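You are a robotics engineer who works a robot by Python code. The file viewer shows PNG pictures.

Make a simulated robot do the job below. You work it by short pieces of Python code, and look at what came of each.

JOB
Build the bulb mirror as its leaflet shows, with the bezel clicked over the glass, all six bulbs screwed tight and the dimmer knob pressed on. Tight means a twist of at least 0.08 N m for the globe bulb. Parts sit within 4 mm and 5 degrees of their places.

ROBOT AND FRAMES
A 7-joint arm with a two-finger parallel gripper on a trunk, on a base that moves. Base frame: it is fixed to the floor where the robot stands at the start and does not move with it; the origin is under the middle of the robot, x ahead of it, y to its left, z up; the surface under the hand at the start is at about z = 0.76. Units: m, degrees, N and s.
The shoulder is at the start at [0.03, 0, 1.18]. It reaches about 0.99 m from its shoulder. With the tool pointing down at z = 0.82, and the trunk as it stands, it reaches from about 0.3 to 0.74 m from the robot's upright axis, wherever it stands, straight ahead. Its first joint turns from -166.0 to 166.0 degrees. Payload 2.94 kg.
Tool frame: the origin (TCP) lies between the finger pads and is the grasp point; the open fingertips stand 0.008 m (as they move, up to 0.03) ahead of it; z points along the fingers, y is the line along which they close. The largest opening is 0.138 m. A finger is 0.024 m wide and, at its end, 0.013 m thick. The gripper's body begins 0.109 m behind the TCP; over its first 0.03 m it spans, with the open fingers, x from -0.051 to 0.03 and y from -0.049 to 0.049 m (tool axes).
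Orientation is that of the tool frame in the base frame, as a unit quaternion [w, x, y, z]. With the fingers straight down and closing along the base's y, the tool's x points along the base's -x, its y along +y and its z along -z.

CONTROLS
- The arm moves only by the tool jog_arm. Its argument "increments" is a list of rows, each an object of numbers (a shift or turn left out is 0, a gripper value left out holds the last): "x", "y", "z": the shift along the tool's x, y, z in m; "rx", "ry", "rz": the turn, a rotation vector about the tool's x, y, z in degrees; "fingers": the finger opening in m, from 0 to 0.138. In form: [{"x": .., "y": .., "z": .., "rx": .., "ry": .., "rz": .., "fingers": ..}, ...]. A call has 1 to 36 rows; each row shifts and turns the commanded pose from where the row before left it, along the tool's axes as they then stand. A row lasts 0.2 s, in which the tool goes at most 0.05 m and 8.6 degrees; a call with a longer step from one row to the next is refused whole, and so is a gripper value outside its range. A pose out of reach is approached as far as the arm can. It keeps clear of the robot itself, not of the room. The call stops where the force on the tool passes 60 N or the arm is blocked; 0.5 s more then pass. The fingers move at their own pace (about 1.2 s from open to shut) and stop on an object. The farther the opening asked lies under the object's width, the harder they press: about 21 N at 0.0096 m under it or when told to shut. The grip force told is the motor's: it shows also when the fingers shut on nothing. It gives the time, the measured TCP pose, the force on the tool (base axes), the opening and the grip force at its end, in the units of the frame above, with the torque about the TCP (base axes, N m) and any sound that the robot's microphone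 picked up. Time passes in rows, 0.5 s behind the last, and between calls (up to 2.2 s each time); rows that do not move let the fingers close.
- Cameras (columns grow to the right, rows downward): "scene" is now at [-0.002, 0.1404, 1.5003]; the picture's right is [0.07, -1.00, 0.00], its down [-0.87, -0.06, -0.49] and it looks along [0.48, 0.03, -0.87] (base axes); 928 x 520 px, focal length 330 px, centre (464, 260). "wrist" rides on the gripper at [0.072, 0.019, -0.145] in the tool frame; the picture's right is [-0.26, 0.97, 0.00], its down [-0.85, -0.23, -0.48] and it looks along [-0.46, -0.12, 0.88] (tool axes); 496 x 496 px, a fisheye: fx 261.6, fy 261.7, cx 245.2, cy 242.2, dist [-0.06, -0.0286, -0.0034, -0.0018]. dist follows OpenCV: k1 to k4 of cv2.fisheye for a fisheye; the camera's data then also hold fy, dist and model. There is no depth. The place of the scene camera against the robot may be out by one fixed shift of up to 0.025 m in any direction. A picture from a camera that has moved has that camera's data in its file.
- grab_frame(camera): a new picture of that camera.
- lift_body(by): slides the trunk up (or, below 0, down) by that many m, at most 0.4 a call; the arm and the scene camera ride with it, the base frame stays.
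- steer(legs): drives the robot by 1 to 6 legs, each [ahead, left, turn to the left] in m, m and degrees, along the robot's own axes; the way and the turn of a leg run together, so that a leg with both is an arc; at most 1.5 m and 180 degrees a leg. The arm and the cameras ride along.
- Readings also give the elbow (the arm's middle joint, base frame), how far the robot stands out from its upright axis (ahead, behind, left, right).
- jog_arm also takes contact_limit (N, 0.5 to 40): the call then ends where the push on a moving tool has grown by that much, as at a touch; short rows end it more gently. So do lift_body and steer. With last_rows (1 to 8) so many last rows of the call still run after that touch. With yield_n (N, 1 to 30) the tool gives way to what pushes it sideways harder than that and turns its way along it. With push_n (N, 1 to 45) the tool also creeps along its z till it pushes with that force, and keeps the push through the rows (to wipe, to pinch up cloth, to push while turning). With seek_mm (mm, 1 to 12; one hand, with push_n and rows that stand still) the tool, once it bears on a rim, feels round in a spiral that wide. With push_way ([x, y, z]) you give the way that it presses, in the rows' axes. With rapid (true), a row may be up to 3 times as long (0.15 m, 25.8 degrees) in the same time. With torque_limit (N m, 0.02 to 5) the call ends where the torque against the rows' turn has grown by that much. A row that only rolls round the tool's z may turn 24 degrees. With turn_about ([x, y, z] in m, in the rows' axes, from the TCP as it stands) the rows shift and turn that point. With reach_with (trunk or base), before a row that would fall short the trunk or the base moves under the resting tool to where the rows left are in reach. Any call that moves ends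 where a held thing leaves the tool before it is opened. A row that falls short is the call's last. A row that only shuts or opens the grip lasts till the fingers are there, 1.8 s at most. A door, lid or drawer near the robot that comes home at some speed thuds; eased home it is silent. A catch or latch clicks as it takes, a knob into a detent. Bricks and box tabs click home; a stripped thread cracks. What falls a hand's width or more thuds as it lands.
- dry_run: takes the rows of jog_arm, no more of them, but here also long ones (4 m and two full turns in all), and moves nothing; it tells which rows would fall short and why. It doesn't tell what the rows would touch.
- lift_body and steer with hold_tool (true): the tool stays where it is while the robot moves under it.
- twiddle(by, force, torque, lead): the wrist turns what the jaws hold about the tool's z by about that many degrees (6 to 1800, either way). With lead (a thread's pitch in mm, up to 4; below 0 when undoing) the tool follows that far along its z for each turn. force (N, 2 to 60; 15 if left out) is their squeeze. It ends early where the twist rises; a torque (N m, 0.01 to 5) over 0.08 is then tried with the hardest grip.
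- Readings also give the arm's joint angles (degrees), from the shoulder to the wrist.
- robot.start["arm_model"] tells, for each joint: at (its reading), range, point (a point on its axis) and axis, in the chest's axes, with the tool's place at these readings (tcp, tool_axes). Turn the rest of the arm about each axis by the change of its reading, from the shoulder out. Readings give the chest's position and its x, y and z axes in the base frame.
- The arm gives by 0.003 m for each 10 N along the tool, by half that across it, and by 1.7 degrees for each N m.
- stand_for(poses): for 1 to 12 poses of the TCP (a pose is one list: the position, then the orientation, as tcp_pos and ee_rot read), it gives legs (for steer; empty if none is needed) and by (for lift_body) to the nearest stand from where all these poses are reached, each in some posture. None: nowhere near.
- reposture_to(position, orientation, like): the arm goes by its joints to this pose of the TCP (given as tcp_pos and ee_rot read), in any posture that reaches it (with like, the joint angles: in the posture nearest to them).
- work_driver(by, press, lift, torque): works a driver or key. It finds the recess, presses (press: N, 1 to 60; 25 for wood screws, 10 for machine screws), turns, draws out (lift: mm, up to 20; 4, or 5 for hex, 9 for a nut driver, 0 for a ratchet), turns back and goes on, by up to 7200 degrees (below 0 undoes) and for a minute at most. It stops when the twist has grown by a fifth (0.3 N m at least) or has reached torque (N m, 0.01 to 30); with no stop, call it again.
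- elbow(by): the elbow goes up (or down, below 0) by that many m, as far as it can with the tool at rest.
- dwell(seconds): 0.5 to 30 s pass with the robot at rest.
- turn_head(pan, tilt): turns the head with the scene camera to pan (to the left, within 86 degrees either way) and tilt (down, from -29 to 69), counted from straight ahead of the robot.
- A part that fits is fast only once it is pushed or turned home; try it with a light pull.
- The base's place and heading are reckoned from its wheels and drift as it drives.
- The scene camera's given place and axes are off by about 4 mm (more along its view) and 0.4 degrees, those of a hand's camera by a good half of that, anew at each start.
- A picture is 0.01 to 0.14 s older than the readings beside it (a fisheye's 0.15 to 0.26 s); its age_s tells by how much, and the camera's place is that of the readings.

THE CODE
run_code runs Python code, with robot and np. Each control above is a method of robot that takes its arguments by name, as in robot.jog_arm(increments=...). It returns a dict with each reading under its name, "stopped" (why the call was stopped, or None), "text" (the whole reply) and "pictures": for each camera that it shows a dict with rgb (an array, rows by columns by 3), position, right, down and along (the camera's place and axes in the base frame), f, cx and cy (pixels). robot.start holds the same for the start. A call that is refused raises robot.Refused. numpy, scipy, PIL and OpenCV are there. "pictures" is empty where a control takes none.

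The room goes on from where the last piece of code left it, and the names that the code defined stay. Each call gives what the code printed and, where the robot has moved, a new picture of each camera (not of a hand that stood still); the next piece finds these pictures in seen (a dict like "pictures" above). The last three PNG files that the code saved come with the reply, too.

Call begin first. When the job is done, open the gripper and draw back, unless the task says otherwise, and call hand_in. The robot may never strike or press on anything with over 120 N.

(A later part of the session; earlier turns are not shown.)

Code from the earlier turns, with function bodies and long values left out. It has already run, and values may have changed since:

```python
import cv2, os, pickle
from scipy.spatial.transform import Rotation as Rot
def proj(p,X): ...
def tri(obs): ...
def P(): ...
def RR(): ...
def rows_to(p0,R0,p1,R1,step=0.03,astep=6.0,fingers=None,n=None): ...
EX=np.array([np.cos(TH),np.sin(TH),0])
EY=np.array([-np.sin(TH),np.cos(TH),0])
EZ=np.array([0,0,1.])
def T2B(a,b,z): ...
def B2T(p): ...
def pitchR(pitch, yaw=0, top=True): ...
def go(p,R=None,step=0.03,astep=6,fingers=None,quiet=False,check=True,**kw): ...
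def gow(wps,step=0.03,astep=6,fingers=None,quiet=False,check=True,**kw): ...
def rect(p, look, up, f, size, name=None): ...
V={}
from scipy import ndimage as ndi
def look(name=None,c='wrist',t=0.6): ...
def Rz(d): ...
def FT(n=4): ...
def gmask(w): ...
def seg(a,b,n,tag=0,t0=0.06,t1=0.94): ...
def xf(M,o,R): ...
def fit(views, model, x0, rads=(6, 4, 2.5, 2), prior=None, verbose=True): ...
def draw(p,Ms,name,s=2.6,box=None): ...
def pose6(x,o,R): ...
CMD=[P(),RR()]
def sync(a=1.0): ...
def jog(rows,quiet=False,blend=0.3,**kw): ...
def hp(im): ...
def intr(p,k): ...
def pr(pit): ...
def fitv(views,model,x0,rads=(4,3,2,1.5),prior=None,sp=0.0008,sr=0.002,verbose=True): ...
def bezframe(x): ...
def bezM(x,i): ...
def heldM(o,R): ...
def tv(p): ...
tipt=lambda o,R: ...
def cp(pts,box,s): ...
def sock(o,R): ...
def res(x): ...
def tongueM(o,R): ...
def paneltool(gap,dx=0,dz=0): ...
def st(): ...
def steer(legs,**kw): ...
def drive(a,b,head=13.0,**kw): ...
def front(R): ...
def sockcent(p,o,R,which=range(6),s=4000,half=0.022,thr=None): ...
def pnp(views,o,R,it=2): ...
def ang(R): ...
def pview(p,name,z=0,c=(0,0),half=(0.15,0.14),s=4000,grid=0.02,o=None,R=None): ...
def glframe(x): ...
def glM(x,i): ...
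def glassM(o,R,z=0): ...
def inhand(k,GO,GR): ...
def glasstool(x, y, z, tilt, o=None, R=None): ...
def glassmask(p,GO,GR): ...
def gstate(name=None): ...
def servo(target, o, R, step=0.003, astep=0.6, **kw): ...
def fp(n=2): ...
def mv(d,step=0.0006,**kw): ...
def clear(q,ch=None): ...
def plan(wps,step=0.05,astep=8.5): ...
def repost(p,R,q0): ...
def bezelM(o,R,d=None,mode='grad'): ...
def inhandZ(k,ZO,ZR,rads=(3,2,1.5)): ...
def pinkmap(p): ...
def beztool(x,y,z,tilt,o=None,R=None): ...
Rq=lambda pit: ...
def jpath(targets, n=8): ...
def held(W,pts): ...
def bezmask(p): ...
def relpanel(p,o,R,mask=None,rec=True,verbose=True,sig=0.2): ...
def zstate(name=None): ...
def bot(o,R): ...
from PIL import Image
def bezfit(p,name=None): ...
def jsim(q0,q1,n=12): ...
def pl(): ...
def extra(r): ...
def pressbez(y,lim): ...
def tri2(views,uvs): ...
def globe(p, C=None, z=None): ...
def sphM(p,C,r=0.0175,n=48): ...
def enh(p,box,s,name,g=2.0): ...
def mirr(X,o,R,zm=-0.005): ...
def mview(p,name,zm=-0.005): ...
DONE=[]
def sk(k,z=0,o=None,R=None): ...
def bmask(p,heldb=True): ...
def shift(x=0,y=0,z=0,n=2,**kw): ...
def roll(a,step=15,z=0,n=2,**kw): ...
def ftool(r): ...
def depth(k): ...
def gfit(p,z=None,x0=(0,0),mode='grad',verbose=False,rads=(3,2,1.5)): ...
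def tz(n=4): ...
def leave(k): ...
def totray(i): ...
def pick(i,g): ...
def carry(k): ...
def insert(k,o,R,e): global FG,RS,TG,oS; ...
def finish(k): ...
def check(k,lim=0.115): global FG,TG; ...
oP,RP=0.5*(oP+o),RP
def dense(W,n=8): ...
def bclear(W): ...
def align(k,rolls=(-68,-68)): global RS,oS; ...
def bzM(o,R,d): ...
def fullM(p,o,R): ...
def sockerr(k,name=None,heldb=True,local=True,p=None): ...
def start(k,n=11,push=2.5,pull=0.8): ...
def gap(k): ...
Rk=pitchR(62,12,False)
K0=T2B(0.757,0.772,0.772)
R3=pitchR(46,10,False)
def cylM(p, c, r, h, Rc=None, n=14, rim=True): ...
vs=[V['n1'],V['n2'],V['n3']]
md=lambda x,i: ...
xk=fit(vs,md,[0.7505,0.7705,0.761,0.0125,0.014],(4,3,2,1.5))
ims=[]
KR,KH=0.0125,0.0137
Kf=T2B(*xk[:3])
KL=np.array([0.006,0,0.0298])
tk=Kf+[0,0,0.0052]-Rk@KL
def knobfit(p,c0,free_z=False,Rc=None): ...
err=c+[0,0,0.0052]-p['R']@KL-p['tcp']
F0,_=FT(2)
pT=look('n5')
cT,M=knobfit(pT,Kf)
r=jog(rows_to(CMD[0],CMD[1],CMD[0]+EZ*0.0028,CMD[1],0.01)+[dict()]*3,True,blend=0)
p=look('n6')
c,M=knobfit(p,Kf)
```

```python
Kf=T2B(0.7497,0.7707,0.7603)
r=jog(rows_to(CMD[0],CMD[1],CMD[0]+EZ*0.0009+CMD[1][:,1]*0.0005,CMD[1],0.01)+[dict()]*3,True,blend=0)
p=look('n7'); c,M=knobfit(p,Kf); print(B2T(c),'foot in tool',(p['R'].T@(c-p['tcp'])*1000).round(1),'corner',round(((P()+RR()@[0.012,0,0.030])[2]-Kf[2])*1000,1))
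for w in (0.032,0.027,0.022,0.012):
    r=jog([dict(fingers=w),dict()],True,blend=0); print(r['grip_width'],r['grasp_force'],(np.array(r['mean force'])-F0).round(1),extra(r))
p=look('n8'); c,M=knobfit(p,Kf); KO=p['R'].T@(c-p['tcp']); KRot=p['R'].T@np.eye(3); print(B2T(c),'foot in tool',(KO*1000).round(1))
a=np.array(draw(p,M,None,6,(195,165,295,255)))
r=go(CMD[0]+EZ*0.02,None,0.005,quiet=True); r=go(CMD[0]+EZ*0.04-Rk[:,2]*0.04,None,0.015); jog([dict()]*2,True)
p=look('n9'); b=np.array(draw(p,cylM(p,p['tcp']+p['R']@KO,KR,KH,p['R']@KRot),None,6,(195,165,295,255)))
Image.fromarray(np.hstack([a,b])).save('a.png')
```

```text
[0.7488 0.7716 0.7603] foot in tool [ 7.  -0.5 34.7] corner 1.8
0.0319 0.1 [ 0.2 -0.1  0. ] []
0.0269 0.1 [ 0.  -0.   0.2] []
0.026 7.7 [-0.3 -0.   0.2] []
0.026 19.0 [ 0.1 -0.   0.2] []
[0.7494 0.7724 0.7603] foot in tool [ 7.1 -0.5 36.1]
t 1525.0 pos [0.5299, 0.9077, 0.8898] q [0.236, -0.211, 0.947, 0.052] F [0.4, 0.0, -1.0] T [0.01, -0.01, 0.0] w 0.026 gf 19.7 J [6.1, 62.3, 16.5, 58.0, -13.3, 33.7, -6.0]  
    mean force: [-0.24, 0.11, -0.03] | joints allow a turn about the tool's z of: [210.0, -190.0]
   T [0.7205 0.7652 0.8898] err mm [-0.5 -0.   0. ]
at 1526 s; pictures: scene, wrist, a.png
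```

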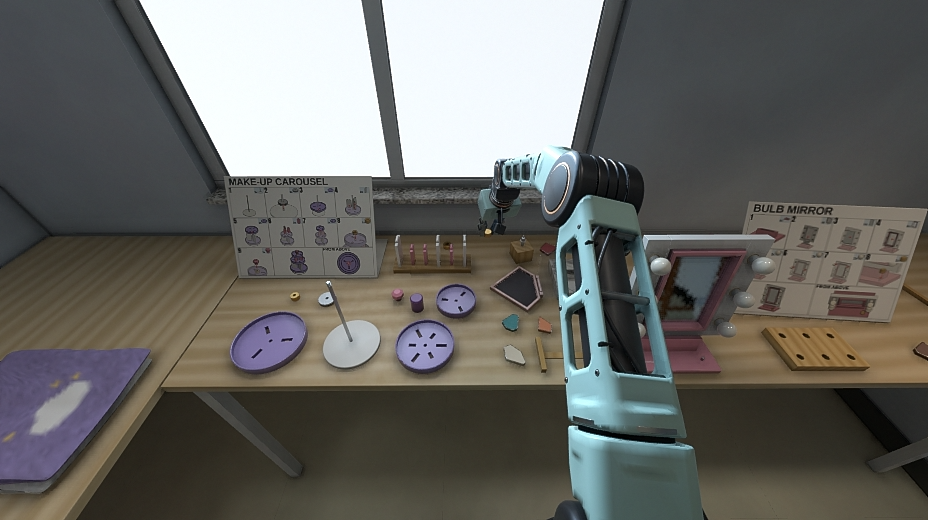

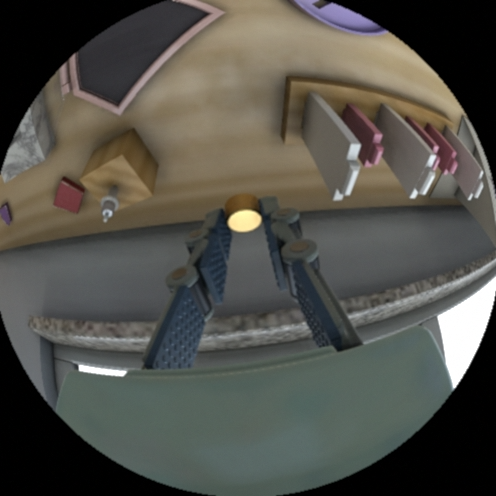

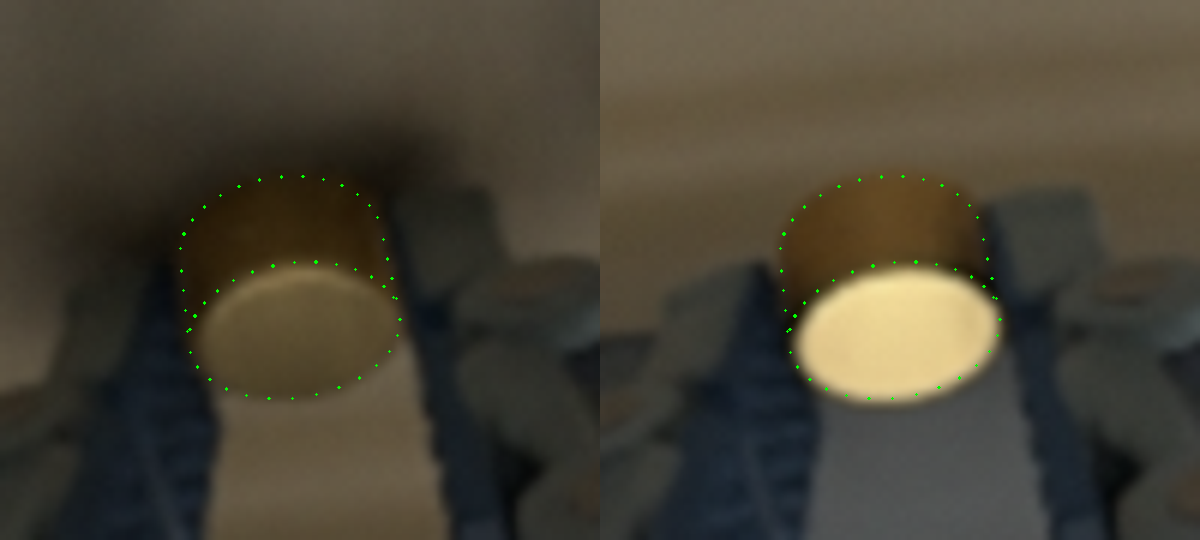

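```python
KR=0.013; KO=np.array([0.0071,-0.0003,0.0354])
HP=np.array([[0,0,0.045],[0.012,0.03,0.03],[-0.012,0.03,0.03],[0.012,-0.03,0.03],[-0.012,-0.03,0.03],[-0.016,0.05,-0.04],[-0.016,-0.05,-0.04],[-0.051,0.049,-0.109],[-0.051,-0.049,-0.109],[-0.051,0,-0.109],[-0.051,0.049,-0.15],[-0.051,-0.049,-0.15],[0.1,0.019,-0.145]])
Rn=pitchR(62,8,False)
W=[(T2B(0.62,0.75,0.97),pitchR(66,10,False)),(T2B(0.42,0.70,0.97),pitchR(72,8,False)),(T2B(0.32,0.61,0.92),pitchR(70,4,False)),(T2B(0.255,0.50,0.89),Rn),(T2B(0.26,0.36,0.89),Rn)]
plan(W+[(T2B(0.315,0.287,0.84),Rn)]); bclear(W)
```

```text
[ 10.  41.  17.  83. -12.  34.  -3.] 0.0 elb [0.2  0.69 1.38] wr [0.51 0.73 1.22] {'upper': 0.294, 'fore': 0.224, 'wrist': 0.218, 'cam': 0.234}
[ 24.  18.  22. 121.  -5.  25. -10.] 0.0002 elb [0.07 0.69 1.46] wr [0.34 0.69 1.23] {'upper': 0.389, 'fore': 0.214, 'wrist': 0.152, 'cam': 0.209}
[ 52.  16.  31. 138.   6.  10. -34.] 0.0001 elb [0.03 0.64 1.47] wr [0.23 0.6  1.18] {'upper': 0.462, 'fore': 0.197, 'wrist': 0.118, 'cam': 0.214}
[ 98.  33.  51. 139.  -0.   6. -64.] 0.0002 elb [-0.07  0.52  1.42] wr [0.13 0.48 1.13] {'upper': 0.465, 'fore': 0.208, 'wrist': 0.116, 'cam': 0.229}
[ 99.  43.  45. 115.  -5.  23. -69.] 0.0001 elb [-0.08  0.47  1.38] wr [0.13 0.34 1.13] {'upper': 0.47, 'fore': 0.244, 'wrist': 0.135, 'cam': 0.252}
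[ 87.  56.  38.  95.  -8.  28. -68.] 0.0001 elb [-0.03  0.42  1.31] wr [0.19 0.27 1.08] {'upper': 0.433, 'fore': 0.18, 'wrist': 0.071, 'cam': 0.188}
every row is in reach
bulb clearance 0.052
min dist to panel 0.086 min z 0.85 a range 0.1 0.74
at 1526 s; pictures: scene, wrist
```

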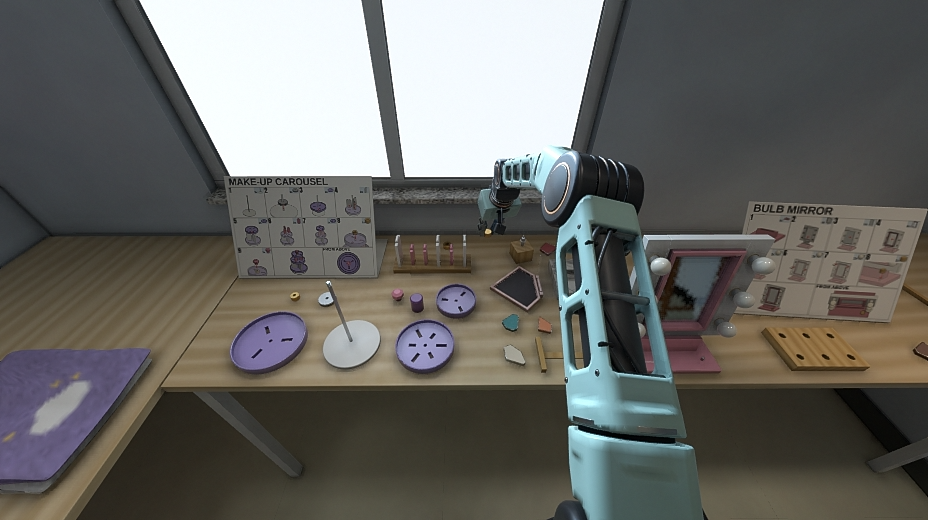

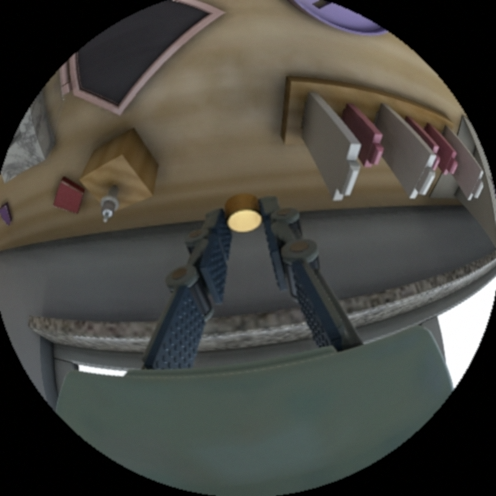

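```python
gow(W[:3],0.03,6); jog([dict()]*2,True); p=look('m0')
p['mask']=bmask(p,False)
x=fit([p],lambda x,i:fullM(p,*pose6(x,oP,RP)),np.zeros(6),(10,7,5,3,2,1.5),prior=lambda x:np.r_[x[3:5]*5/np.radians(0.03),x[5]*5/np.radians(0.2)]*0.5); o,R=pose6(x,oP,RP); print(B2T(o),ang(R))
draw(p,fullM(p,o,R),'a.png',2.2);
```

```text
t 1530.0 pos [0.1733, 0.6667, 0.9204] q [0.17, -0.144, 0.975, 0.027] F [0.1, 0.2, 0.6] T [-0.01, 0.01, 0.01] w 0.026 gf 19.9 J [51.8, 16.3, 30.6, 138.0, 7.3, 10.5, -35.8]  
    mean force: [-0.29, -0.46, -0.26] | joints allow a turn about the tool's z of: [260.0, -210.0]
   T [0.3188 0.6106 0.9204] err mm [-1.3  0.3  0.4] [ 0.15  0.24 -0.16]
fit n 97 med res 0.22
[0.4354 0.3319 0.8985] tilt 9.96 yaw -0.99 roll -0.11
at 1531 s; pictures: scene, wrist, a.png
```

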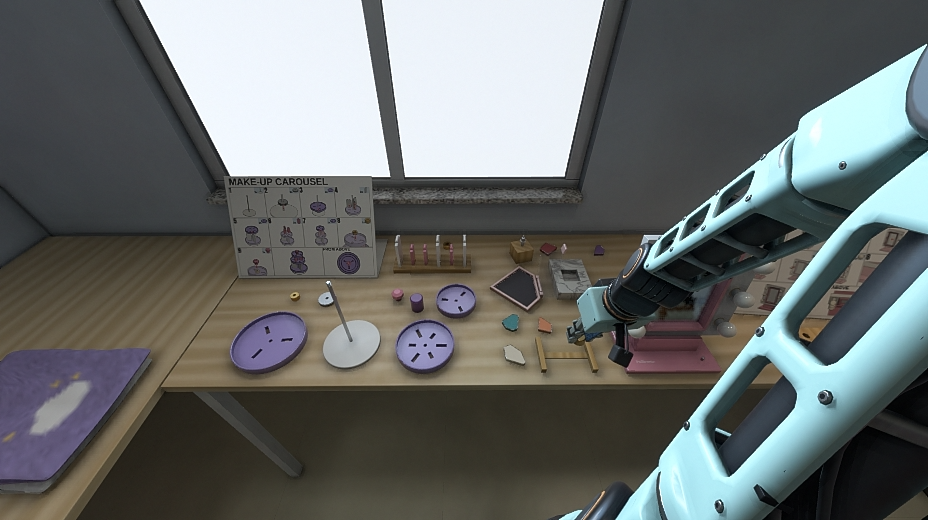

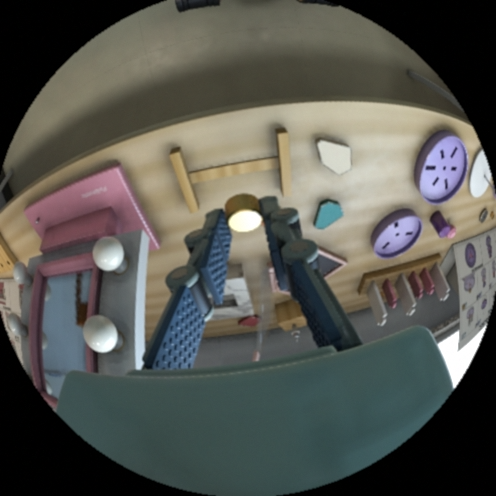

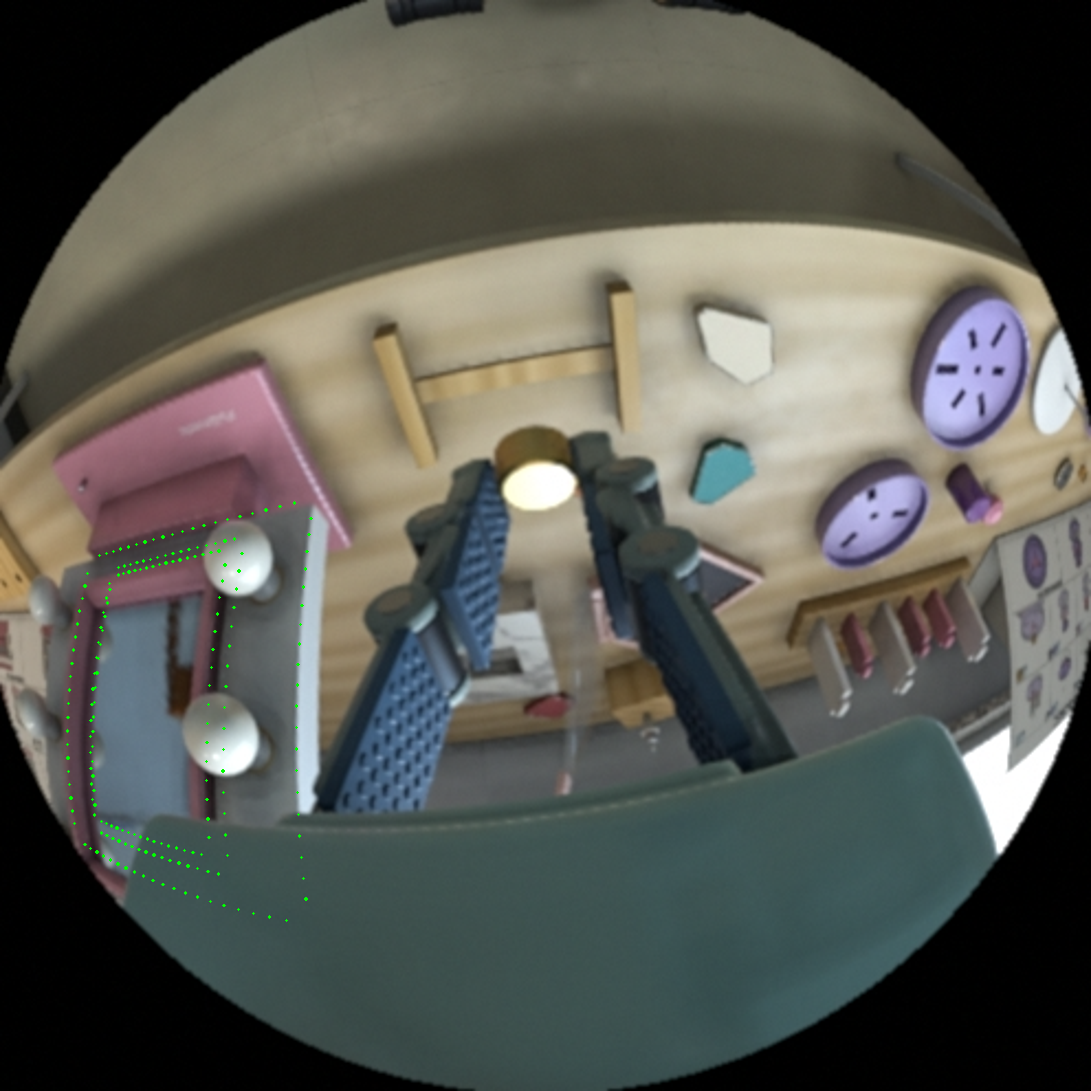

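```python
def planar(x,o,R): return o+np.array([x[0],x[1],0]),Rz(np.degrees(x[2]*5))@R
def fullB(p,o,R): return fullM(p,o,R)+[(np.vstack([sphM(p,sk(k,0.0295,o,R),0.0177,24) for k in DONE]),'grad')]
p=V['m0']; p['mask']=gmask(p['w'])
x=fit([p],lambda x,i:fullB(p,*planar(x,oP,RP)),np.zeros(3),(6,4,3,2,1.5),prior=lambda x:[x[2]*5/np.radians(0.3)]); o,R=planar(x,oP,RP); print(B2T(o),ang(R))
draw(p,fullB(p,o,R),'a.png',4,(0,140,200,420));
```

```text
fit n 166 med res 0.52
[0.3979 0.3585 0.9461] tilt 9.95 yaw -3.14 roll -0.11
at 1531 s; pictures: a.png
```

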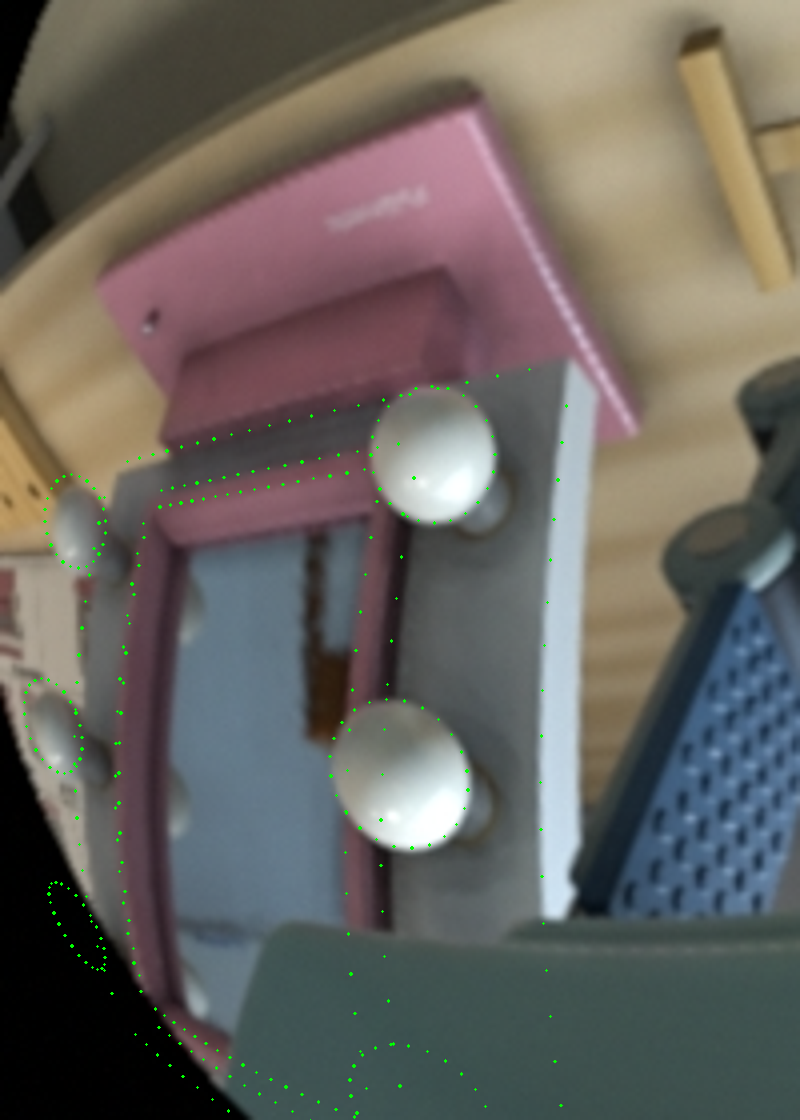

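```python
gow(W[3:],0.025,6); jog([dict()]*2,True); p1=look('m1')
PIN=T2B(0.335,0.287,0.777)
def ktool(foot,R=None):
    R=Rn if R is None else R
    return foot-R@KO
go(ktool(PIN+[0,0,0.045]-EX*0.015),Rn,0.015); jog([dict()]*2,True); p2=look('m2')
a=rect(p1,PIN,EZ,2500,(600,600))['rgb']; b=rect(p2,PIN,EZ,2500,(600,600))['rgb']
Image.fromarray(np.clip(np.hstack([a,b])*1.3,0,255).astype(np.uint8)).save('a.png')
```

```text
t 1534.0 pos [0.1722, 0.4104, 0.8913] q [0.238, -0.176, 0.954, 0.04] F [-0.2, 1.4, -0.7] T [0.03, 0.0, 0.0] w 0.026 gf 19.8 J [99.0, 42.7, 45.3, 115.8, -5.6, 22.5, -69.1]  
    mean force: [0.33, -0.19, -0.16] | joints allow a turn about the tool's z of: [300.0, -150.0]
   T [0.2601 0.3611 0.8913] err mm [-0.2  1.1  1.3] [-0.42 -0.09 -0.2 ]
t 1536.9 pos [0.2372, 0.3484, 0.8555] q [0.238, -0.177, 0.954, 0.043] F [-0.6, 0.5, 0.1] T [-0.01, 0.03, 0.02] w 0.026 gf 19.9 J [89.6, 54.8, 40.4, 95.9, -10.3, 29.3, -66.6]  
    mean force: [0.13, -0.18, -0.61] | joints allow a turn about the tool's z of: [290.0, -140.0]
   T [0.3095 0.2861 0.8555] err mm [-0.3  0.2 -1.1] [-0.12 -0.04 -0.01]
at 1538 s; pictures: scene, wrist, a.png
```

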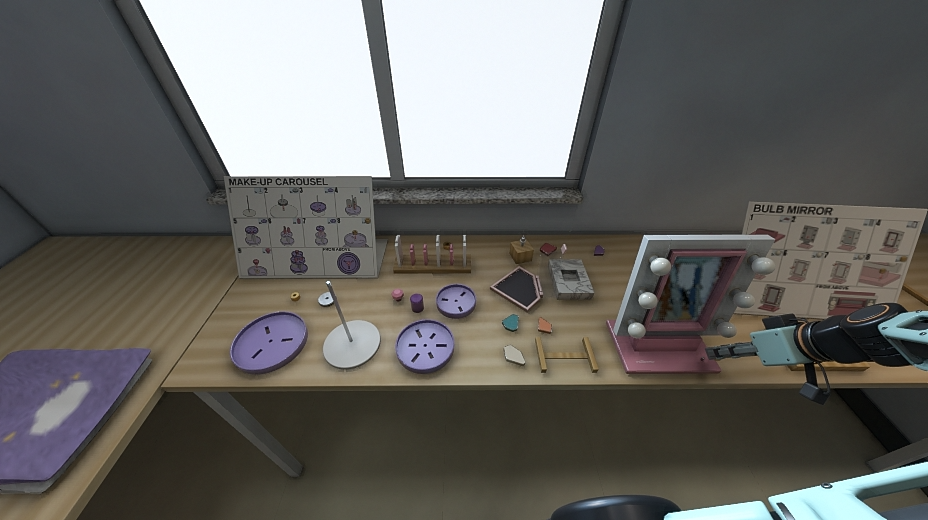

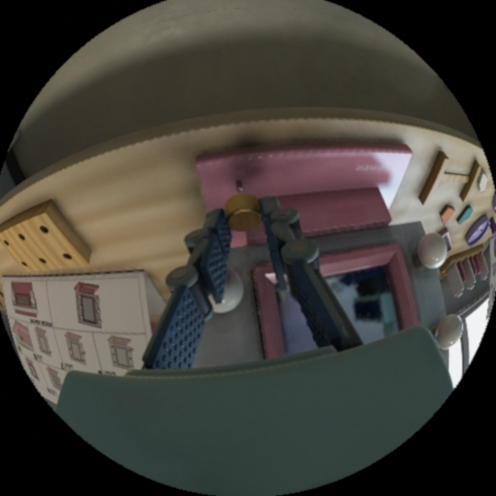

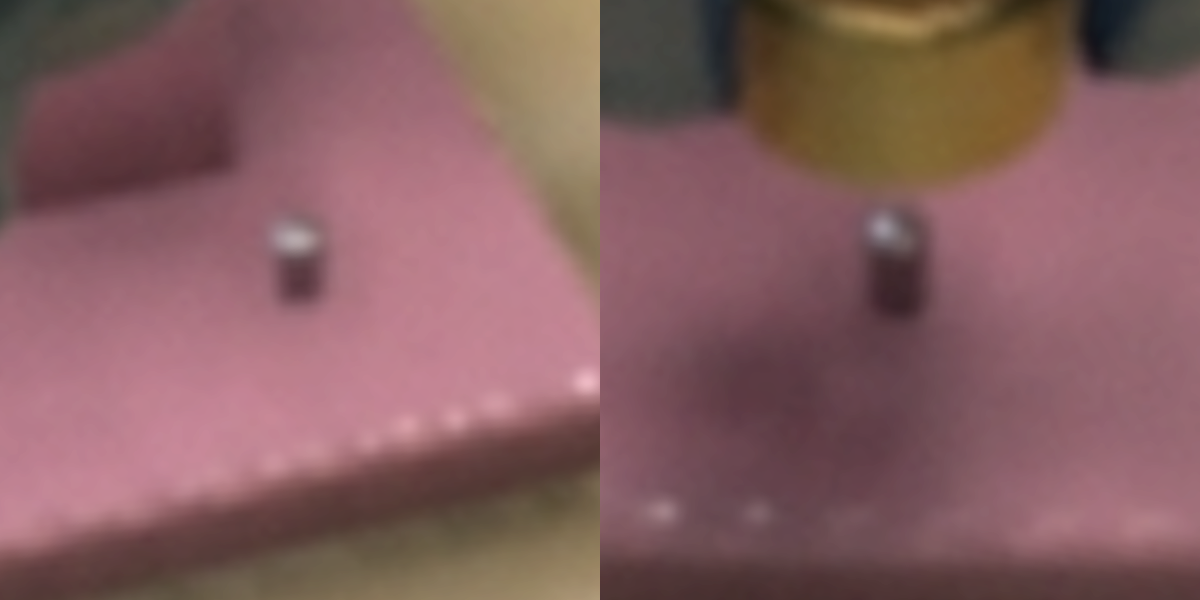

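```python
Ra=pitchR(64,-48,False); Rb_=pitchR(64,55,False)
Wa=[(ktool(PIN+[0,0,0.06]-EX*0.04),Rn),(ktool(PIN+[0,0,0.06]-EX*0.04+EY*0.015,Ra),Ra)]
bclear(Wa); gow(Wa,0.015,5); jog([dict()]*2,True); p3=look('m3')
Wb=[(ktool(PIN+[0,0,0.06]-EX*0.045),Rn),(ktool(PIN+[0,0,0.06]-EX*0.045-EY*0.03,Rb_),Rb_)]
assert bclear(Wb)>0.015
gow(Wb,0.015,5); jog([dict()]*2,True); p4=look('m4')
RV=[rect(V[n],PIN+[0,0,0.004],EZ,4000,(300,400)) for n in ('m1','m2','m3','m4')]
im=Image.fromarray(np.clip(np.hstack([r_['rgb'] for r_ in RV])*1.3,0,255).astype(np.uint8)); im.save('a.png')
```

```text
bulb clearance 0.017
min dist to panel 0.043 min z 0.818 a range 0.13 0.34
t 1541.4 pos [0.2118, 0.3668, 0.8724] q [0.214, 0.294, 0.929, -0.067] F [-0.2, -0.1, -0.3] T [0.02, 0.0, 0.01] w 0.026 gf 19.3 J [51.4, 34.5, 1.6, 116.7, 14.1, 3.0, -17.6]  
    mean force: [-0.36, -0.07, -0.3] | joints allow a turn about the tool's z of: [250.0, -240.0]
   T [0.2889 0.3098 0.8724] err mm [-0.4  0.7  0.5] [ 0.11  0.02 -0.1 ]
bulb clearance 0.019
min dist to panel 0.056 min z 0.831 a range 0.12 0.33
t 1547.5 pos [0.2196, 0.3074, 0.8718] q [0.186, -0.546, 0.808, 0.124] F [0.4, 0.4, -0.4] T [-0.01, -0.03, 0.01] w 0.026 gf 19.9 J [85.6, 69.9, 48.2, 61.8, -22.2, 72.3, -106.2]  
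    mean force: [-0.61, 0.07, 0.19] | joints allow a turn about the tool's z of: [310.0, -80.0]
   T [0.2831 0.2501 0.8718] err mm [-1.5  0.1 -0.1] [-0.22 -0.08  0.06]
at 1549 s; pictures: scene, wrist, a.png
```

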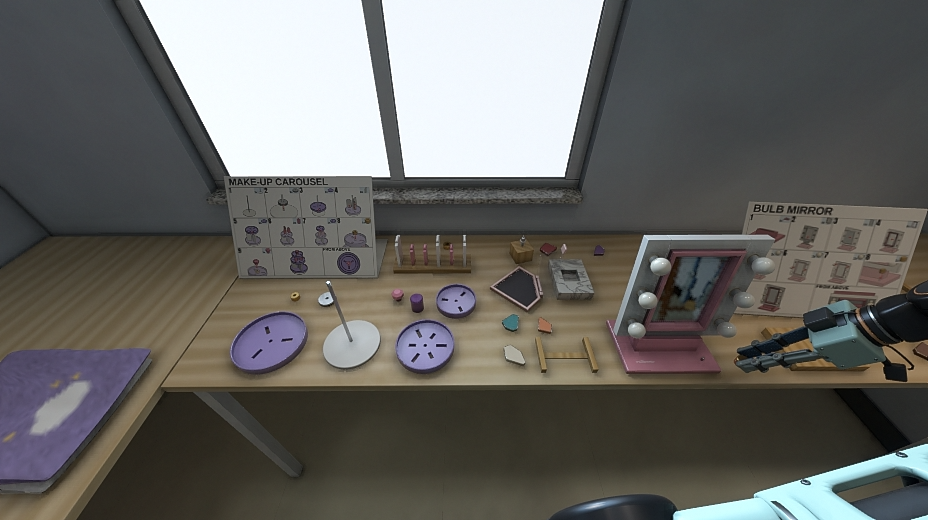

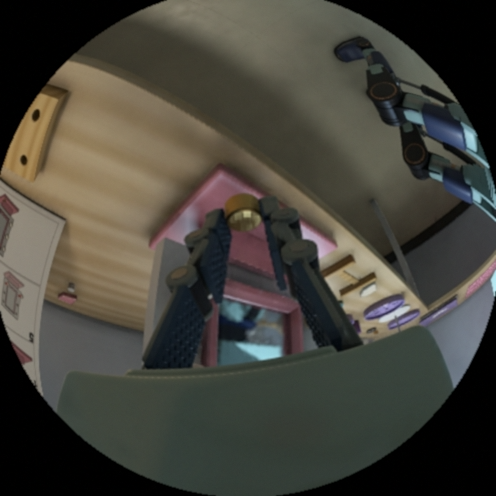

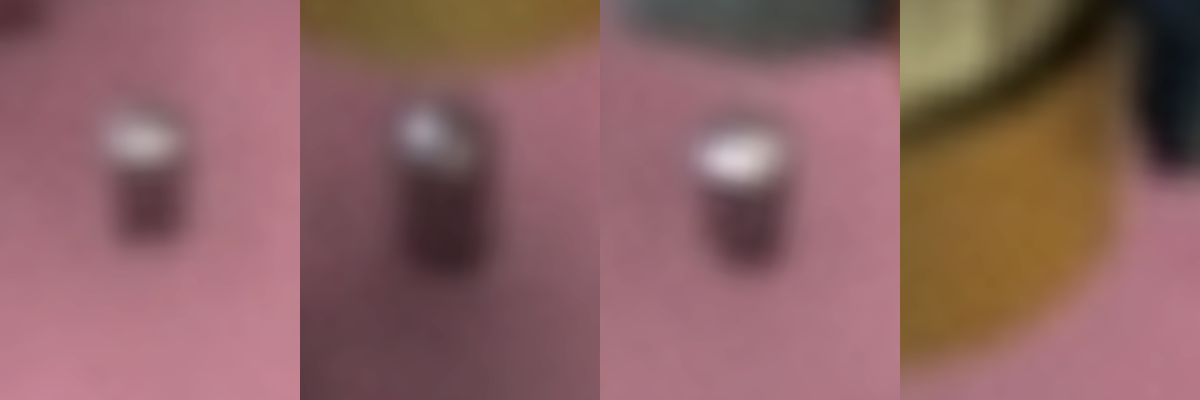

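```python
go(CMD[0]+EZ*0.035-EX*0.005,None,0.015,quiet=True); jog([dict()]*2,True); p4=look('m4')
names=('m1','m2','m3','m4')
RV=[rect(V[n],PIN+[0,0,0.004],EZ,4000,(300,400)) for n in names]
obs=[];tiles=[]
for r_ in RV:
    im=r_['rgb'].astype(float); g=ndi.gaussian_filter(im[...,1]/(im[...,0]+1),3)   # grey top against pink
    sub=g[95:260,100:200]; bg=np.median(g[230:380]); m=sub>bg+0.5*(sub.max()-bg); lab,n=ndi.label(m); j=lab[np.unravel_index(sub.argmax(),sub.shape)]
    v,u=ndi.center_of_mass(lab==j); obs.append((r_,u+100,v+95)); t=np.clip(im*1.3,0,255).astype(np.uint8).copy(); cv2.circle(t,(int(u+100),int(v+95)),2,(0,255,0),-1); tiles.append(t)
X,res=tri(obs); print(B2T(X),res)
Image.fromarray(np.hstack(tiles)).save('a.png')
vs=[V[n] for n in names]
xp=fit(vs,lambda x,i:[(cylM(vs[i],T2B(*x[:3]),x[3],x[4],rim=False)[0][0],'grad')],[*(B2T(X)-[0,0,0.0095]),0.0028,0.0095],(1.5,1.2,1.0)); print(xp)
```

```text
[0.3353 0.2876 0.7859] [[-0.4, 11.7], [7.1, 0.8], [0.1, -4.5], [0.6, -10.0]]
fit n 118 med res 0.25
[0.3351 0.287  0.7775 0.0026 0.0085]
at 1551 s; pictures: scene, wrist, a.png
```

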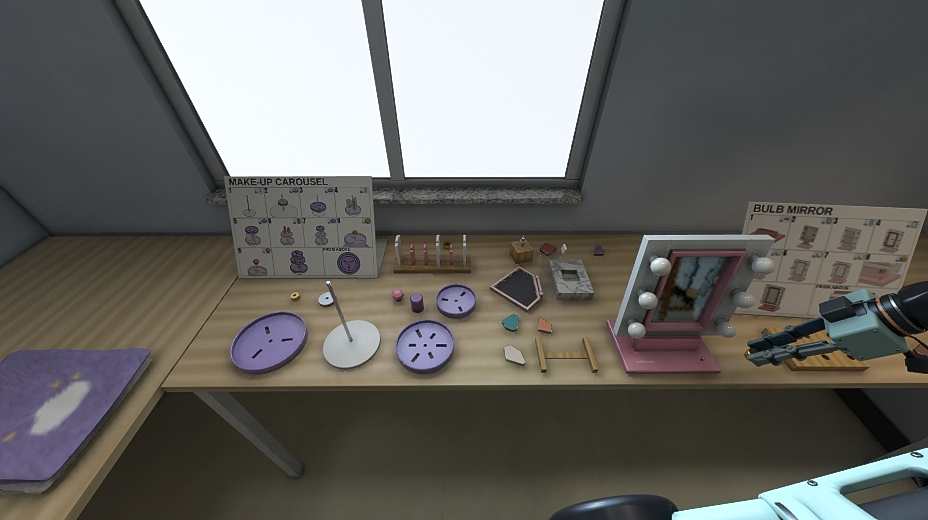

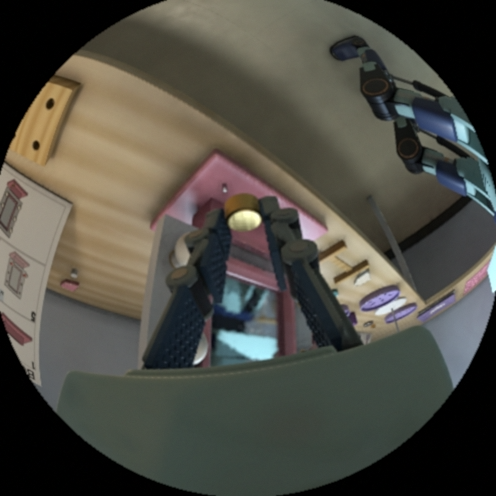

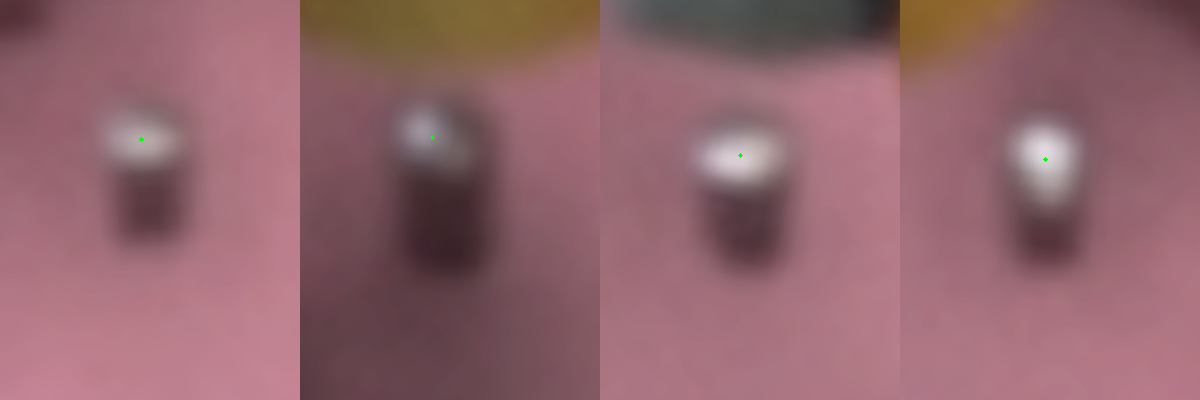

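```python
PIN=T2B(0.3351,0.2871,0.7772)
Rn=Rz(-4)@(KRot.T)      # same slant as when the knob was picked up
print(np.degrees(Rot.from_matrix(Rn.T@pitchR(62,8,False)).as_rotvec()))
Wc=[(ktool(PIN+[0,0,0.07]-EX*0.045),Rn),(ktool(PIN+[0,0,0.04]-EX*0.012),Rn),(ktool(PIN+[0,0,0.028]),Rn)]
bclear(Wc+[(ktool(PIN),Rn)]); gow(Wc,0.012,5); jog([dict()]*3,True)
def pinrel(name=None):
    p=look(name); q=dict(p); q['mask']=gmask(p['w'])
    cv2.fillConvexPoly(q['mask'],cv2.convexHull(proj(p,cylM(p,p['tcp']+p['R']@KO,KR+0.0008,KH,p['R']@KRot)[0][0][:,:3]).astype(np.int32)),1)
    md=lambda x,i:[(cylM(p,PIN+[x[0],x[1],0],0.0026,0.0088,rim=False)[0][0],'grad')]
    x=fit([q],md,[0,0],(2,1.5,1.2),verbose=False); pin=PIN+[x[0],x[1],0]
    c,M=knobfit(p,p['tcp']+p['R']@KO,Rc=p['R']@KRot)
    print('pin seen',B2T(pin),'knob foot',B2T(c),'nominal',B2T(p['tcp']+p['R']@KO),'pin-knob mm',(B2T(pin-c)*1000).round(1),'tilt',np.degrees((p['R']@KRot)[:2,2]).round(2))
    draw(p,md(x,0)+M,'a.png',9,(195,160,295,250)); return pin-c
d=pinrel('m5')
```

```text
[ 0.1024 -0.0029  0.0961]
bulb clearance 0.017
min dist to panel 0.022 min z 0.772 a range 0.12 0.35
t 1554.4 pos [0.252, 0.3515, 0.8398] q [0.237, -0.179, 0.954, 0.045] F [0.9, 0.3, -0.8] T [0.0, 0.0, 0.0] w 0.026 gf 19.5 J [86.9, 57.2, 39.0, 93.6, -10.2, 28.4, -66.5]  
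    joints allow a turn about the tool's z of: [290.0, -140.0]
   T [0.3246 0.2858 0.8398] err mm [-0.2 -0.1  0. ] [-0.02  0.08  0.14]
pin seen [0.3355 0.2877 0.7772] knob foot [0.3335 0.2878 0.8055] nominal [0.335  0.2872 0.8055] pin-knob mm [  2.   -0.1 -28.3] tilt [-0.17 -0.  ]
at 1556 s; pictures: scene, wrist, a.png
```

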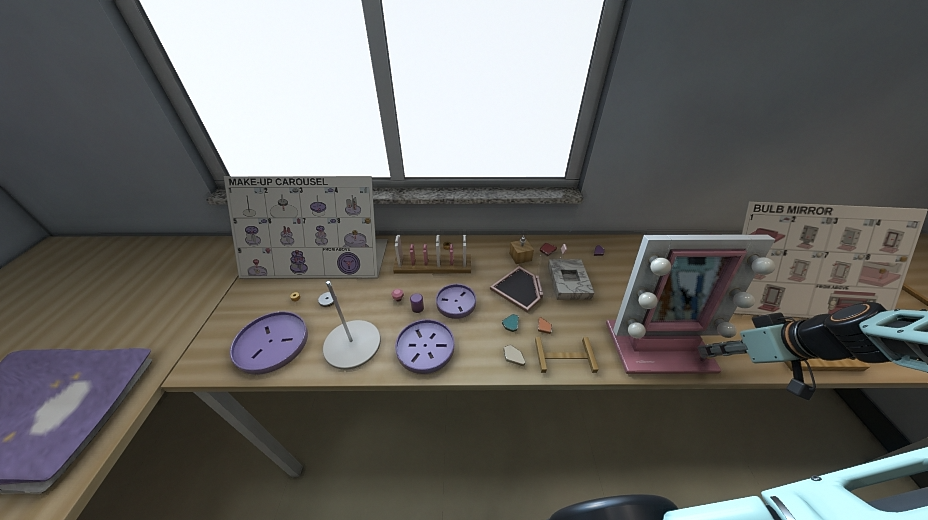

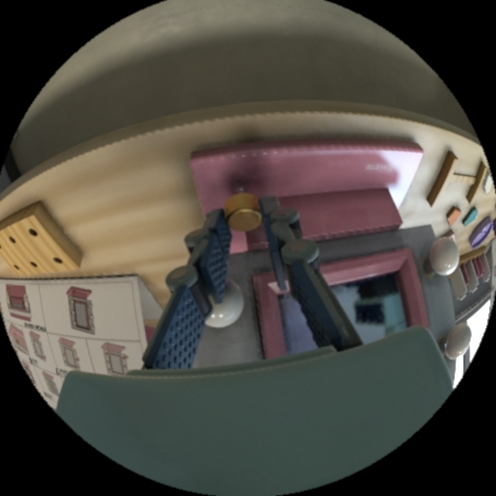

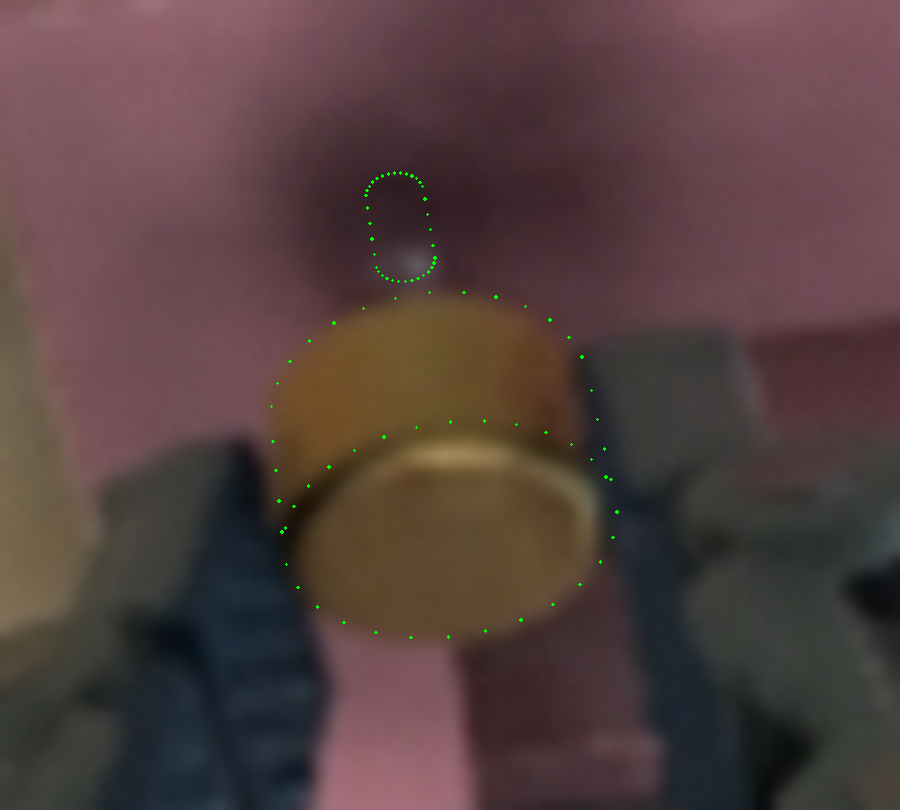

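```python
def wmove(d,n=2,**kw): return jog(rows_to(CMD[0],CMD[1],CMD[0]+np.array(d,float),CMD[1],0.005)+[dict()]*n,True,blend=0,**kw)
def kfoot(): return (B2T(P()+RR()@KO-PIN)*1000).round(1)
wmove(EX*0.0007-EZ*0.0155,3); F0,T0=FT(2); print(kfoot())
for i in range(22):
    r=wmove(-EZ*0.0007); F=B2T(np.array(r['mean force'])-F0); print(i,kfoot(),F.round(1),extra(r))
    if F[2]>3 or np.hypot(*F[:2])>3 or extra(r): break
p=look('m6'); draw(p,cylM(p,p['tcp']+p['R']@KO,KR,KH,p['R']@KRot),'a.png',9,(195,160,295,250));
```

```text
[ 1.1 -0.2 12.4]
0 [ 1.1 -0.2 12.3] [-0.2 -0.2  0.5] []
1 [ 1.5  0.2 11.2] [-0.1  0.   0.4] []
2 [ 1.4  0.2 11.3] [-0.4 -0.2  0.5] []
3 [0.6 0.5 9.7] [-0.4  0.3  0.4] []
4 [0.6 0.6 9.7] [-0.1  0.1  2.5] []
5 [1.5 1.2 7.4] [-0.2  0.1  0.8] []
6 [1.5 1.2 7.4] [-0.1  0.1  0.5] []
7 [0.9 0.4 6.1] [ 0.2 -0.2  0.1] []
8 [0.9 0.5 5.5] [-0.1  0.2  0.6] []
9 [0.8 0.5 5.5] [-0.1  0.1  0.2] []
10 [0.9 0.1 5.2] [-1.8  0.2  0.9] []
11 [ 0.9 -0.2  3.4] [-1.8  0.7  0.6] []
12 [0.4 1.  4.1] [-2.2  0.1  0.9] []
13 [0.5 0.9 4. ] [-2.4  0.2  1.3] []
14 [0.3 0.5 3. ] [-0.5 -0.   0.9] []
15 [0.3 0.5 2.9] [-2.4  0.5  2.7] []
16 [0.3 0.5 2.9] [-0.8  0.2  2.5] ['heard: snap']
at 1571 s; pictures: scene, wrist, a.png
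```

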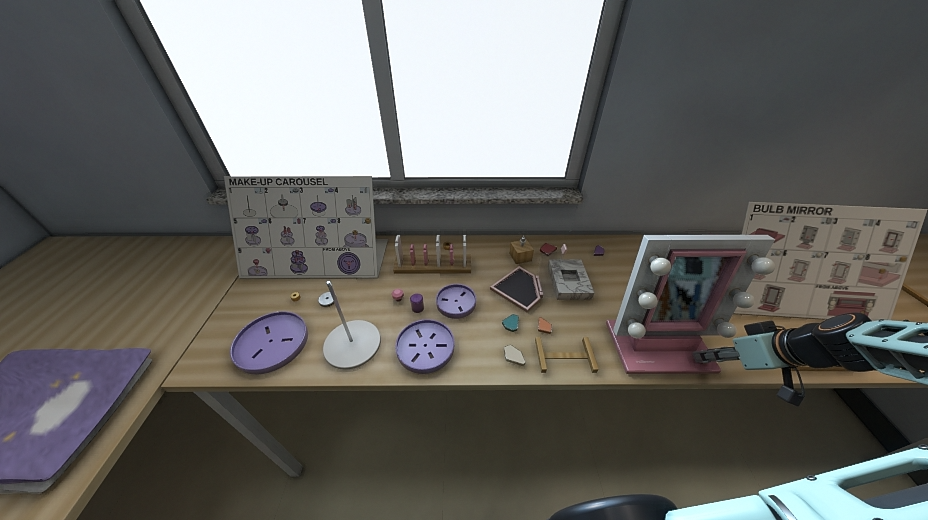

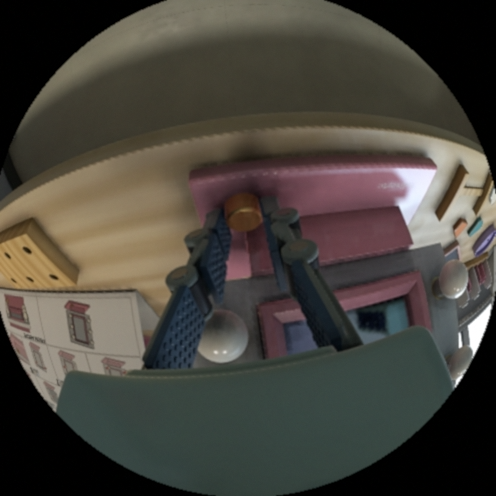

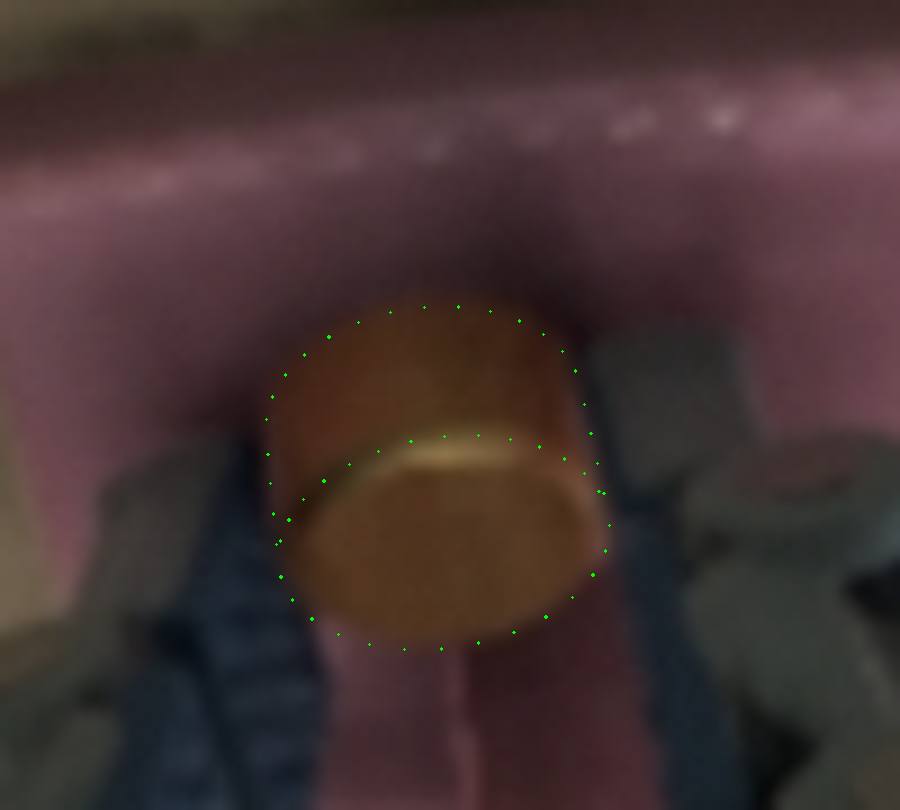

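```python
for i in range(7):
    r=wmove(-EZ*0.0006); F=B2T(np.array(r['mean force'])-F0); print(i,kfoot(),F.round(1),extra(r))
    if F[2]>7.5: break
for i in range(12):
    r=wmove(EZ*0.0006); F=B2T(np.array(r['mean force'])-F0); print('up',i,kfoot(),F.round(1),extra(r))
    if F[2]<-1.2 or extra(r): break
for i in range(8):
    r=wmove(-EZ*0.0006); F=B2T(np.array(r['mean force'])-F0); print('down',i,kfoot(),F.round(1),extra(r))
    if F[2]>3: break
```

```text
0 [-0.1  0.5  3.2] [-2.7  0.4  5.3] []
1 [0.  0.5 3.3] [-3.4  0.8  7. ] []
2 [0.  0.5 3.3] [-2.7  1.   9.4] []
up 0 [-0.   0.6  3.2] [-2.7  1.4  9. ] []
up 1 [0.  0.5 3.3] [-2.5  1.   6.9] []
up 2 [-0.1  0.5  3.2] [-2.6  0.3  5.2] []
up 3 [-0.   0.6  3.2] [-2.   0.6  5. ] []
up 4 [0.  0.6 3.2] [-2.3  0.4  2.6] []
up 5 [0.  0.6 3.2] [-2.7  0.1  3.1] []
up 6 [-0.   0.6  3.2] [-2.3 -0.5  0.5] []
up 7 [-0.   0.6  3.3] [-2.7 -0.2  0.3] []
up 8 [-0.1  0.6  3.3] [-2.9 -0.5 -1.6] []
down 0 [-0.1  0.6  3.3] [-2.9 -0.6 -1.8] []
down 1 [-0.1  0.6  3.3] [-3.  -0.1 -0.2] []
down 2 [-0.   0.6  3.3] [-3.3 -0.5  0.5] []
down 3 [-0.1  0.6  3.3] [-3.2 -0.   2.7] []
down 4 [-0.   0.6  3.2] [-3.9  1.8  4.3] []
at 1583 s; pictures: scene, wrist
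```

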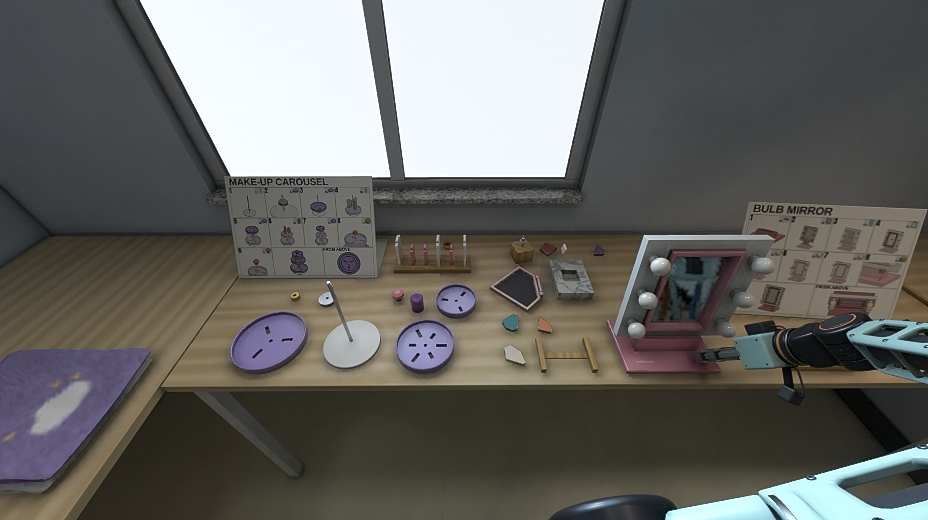

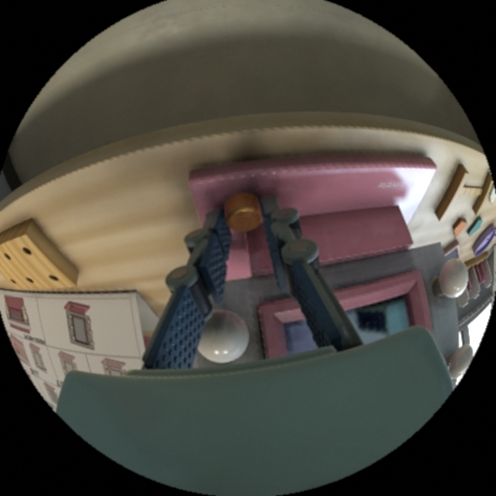

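```python
r=wmove(EZ*0.0012-EX*0.0006); print(B2T(np.array(r['mean force'])-F0).round(1))
for w in (0.022,0.028,0.036): r=jog([dict(fingers=w),dict()],True,blend=0); print(r['grip_width'],B2T(np.array(r['mean force'])-F0).round(1),extra(r))
r=jog([dict(z=-0.004)]*5+[dict(z=-0.012)]*3+[dict()],True); sync(); print(extra(r))
Rl=pitchR(28,0,False)
go(PIN+[0,0,0.03]-Rl[:,2]*0.08,Rl,0.015,5,fingers=0.08); jog([dict()]*2,True); p=look('f1')
print(B2T(p['position'])); rect(p,PIN+[0,0,0.008],EZ,3000,(1000,700),'a.png');
```

```text
[-1.2  0.5  1.5]
0.026 [-0.2  2.6  0.8] []
0.0284 [0.1 0.9 0.4] []
0.0364 [-0.1  0.   0.3] []
[]
t 1589.3 pos [0.1948, 0.3385, 0.8451] q [0.51, -0.101, 0.852, 0.055] F [-0.1, -0.1, 0.0] T [-0.02, -0.02, 0.0] w 0.0805 gf 0.0 J [125.3, 86.3, 62.4, 105.7, -11.1, 18.6, -93.5]  
    mean force: [-0.04, -0.15, -0.11] | joints allow a turn about the tool's z of: [330.0, -120.0]
   T [0.266  0.286  0.8451] err mm [ 1.7 -0.7  0.3] [-0.58  0.13  0.2 ]
[0.1041 0.3043 0.8512]
at 1590 s; pictures: scene, wrist, a.png
```

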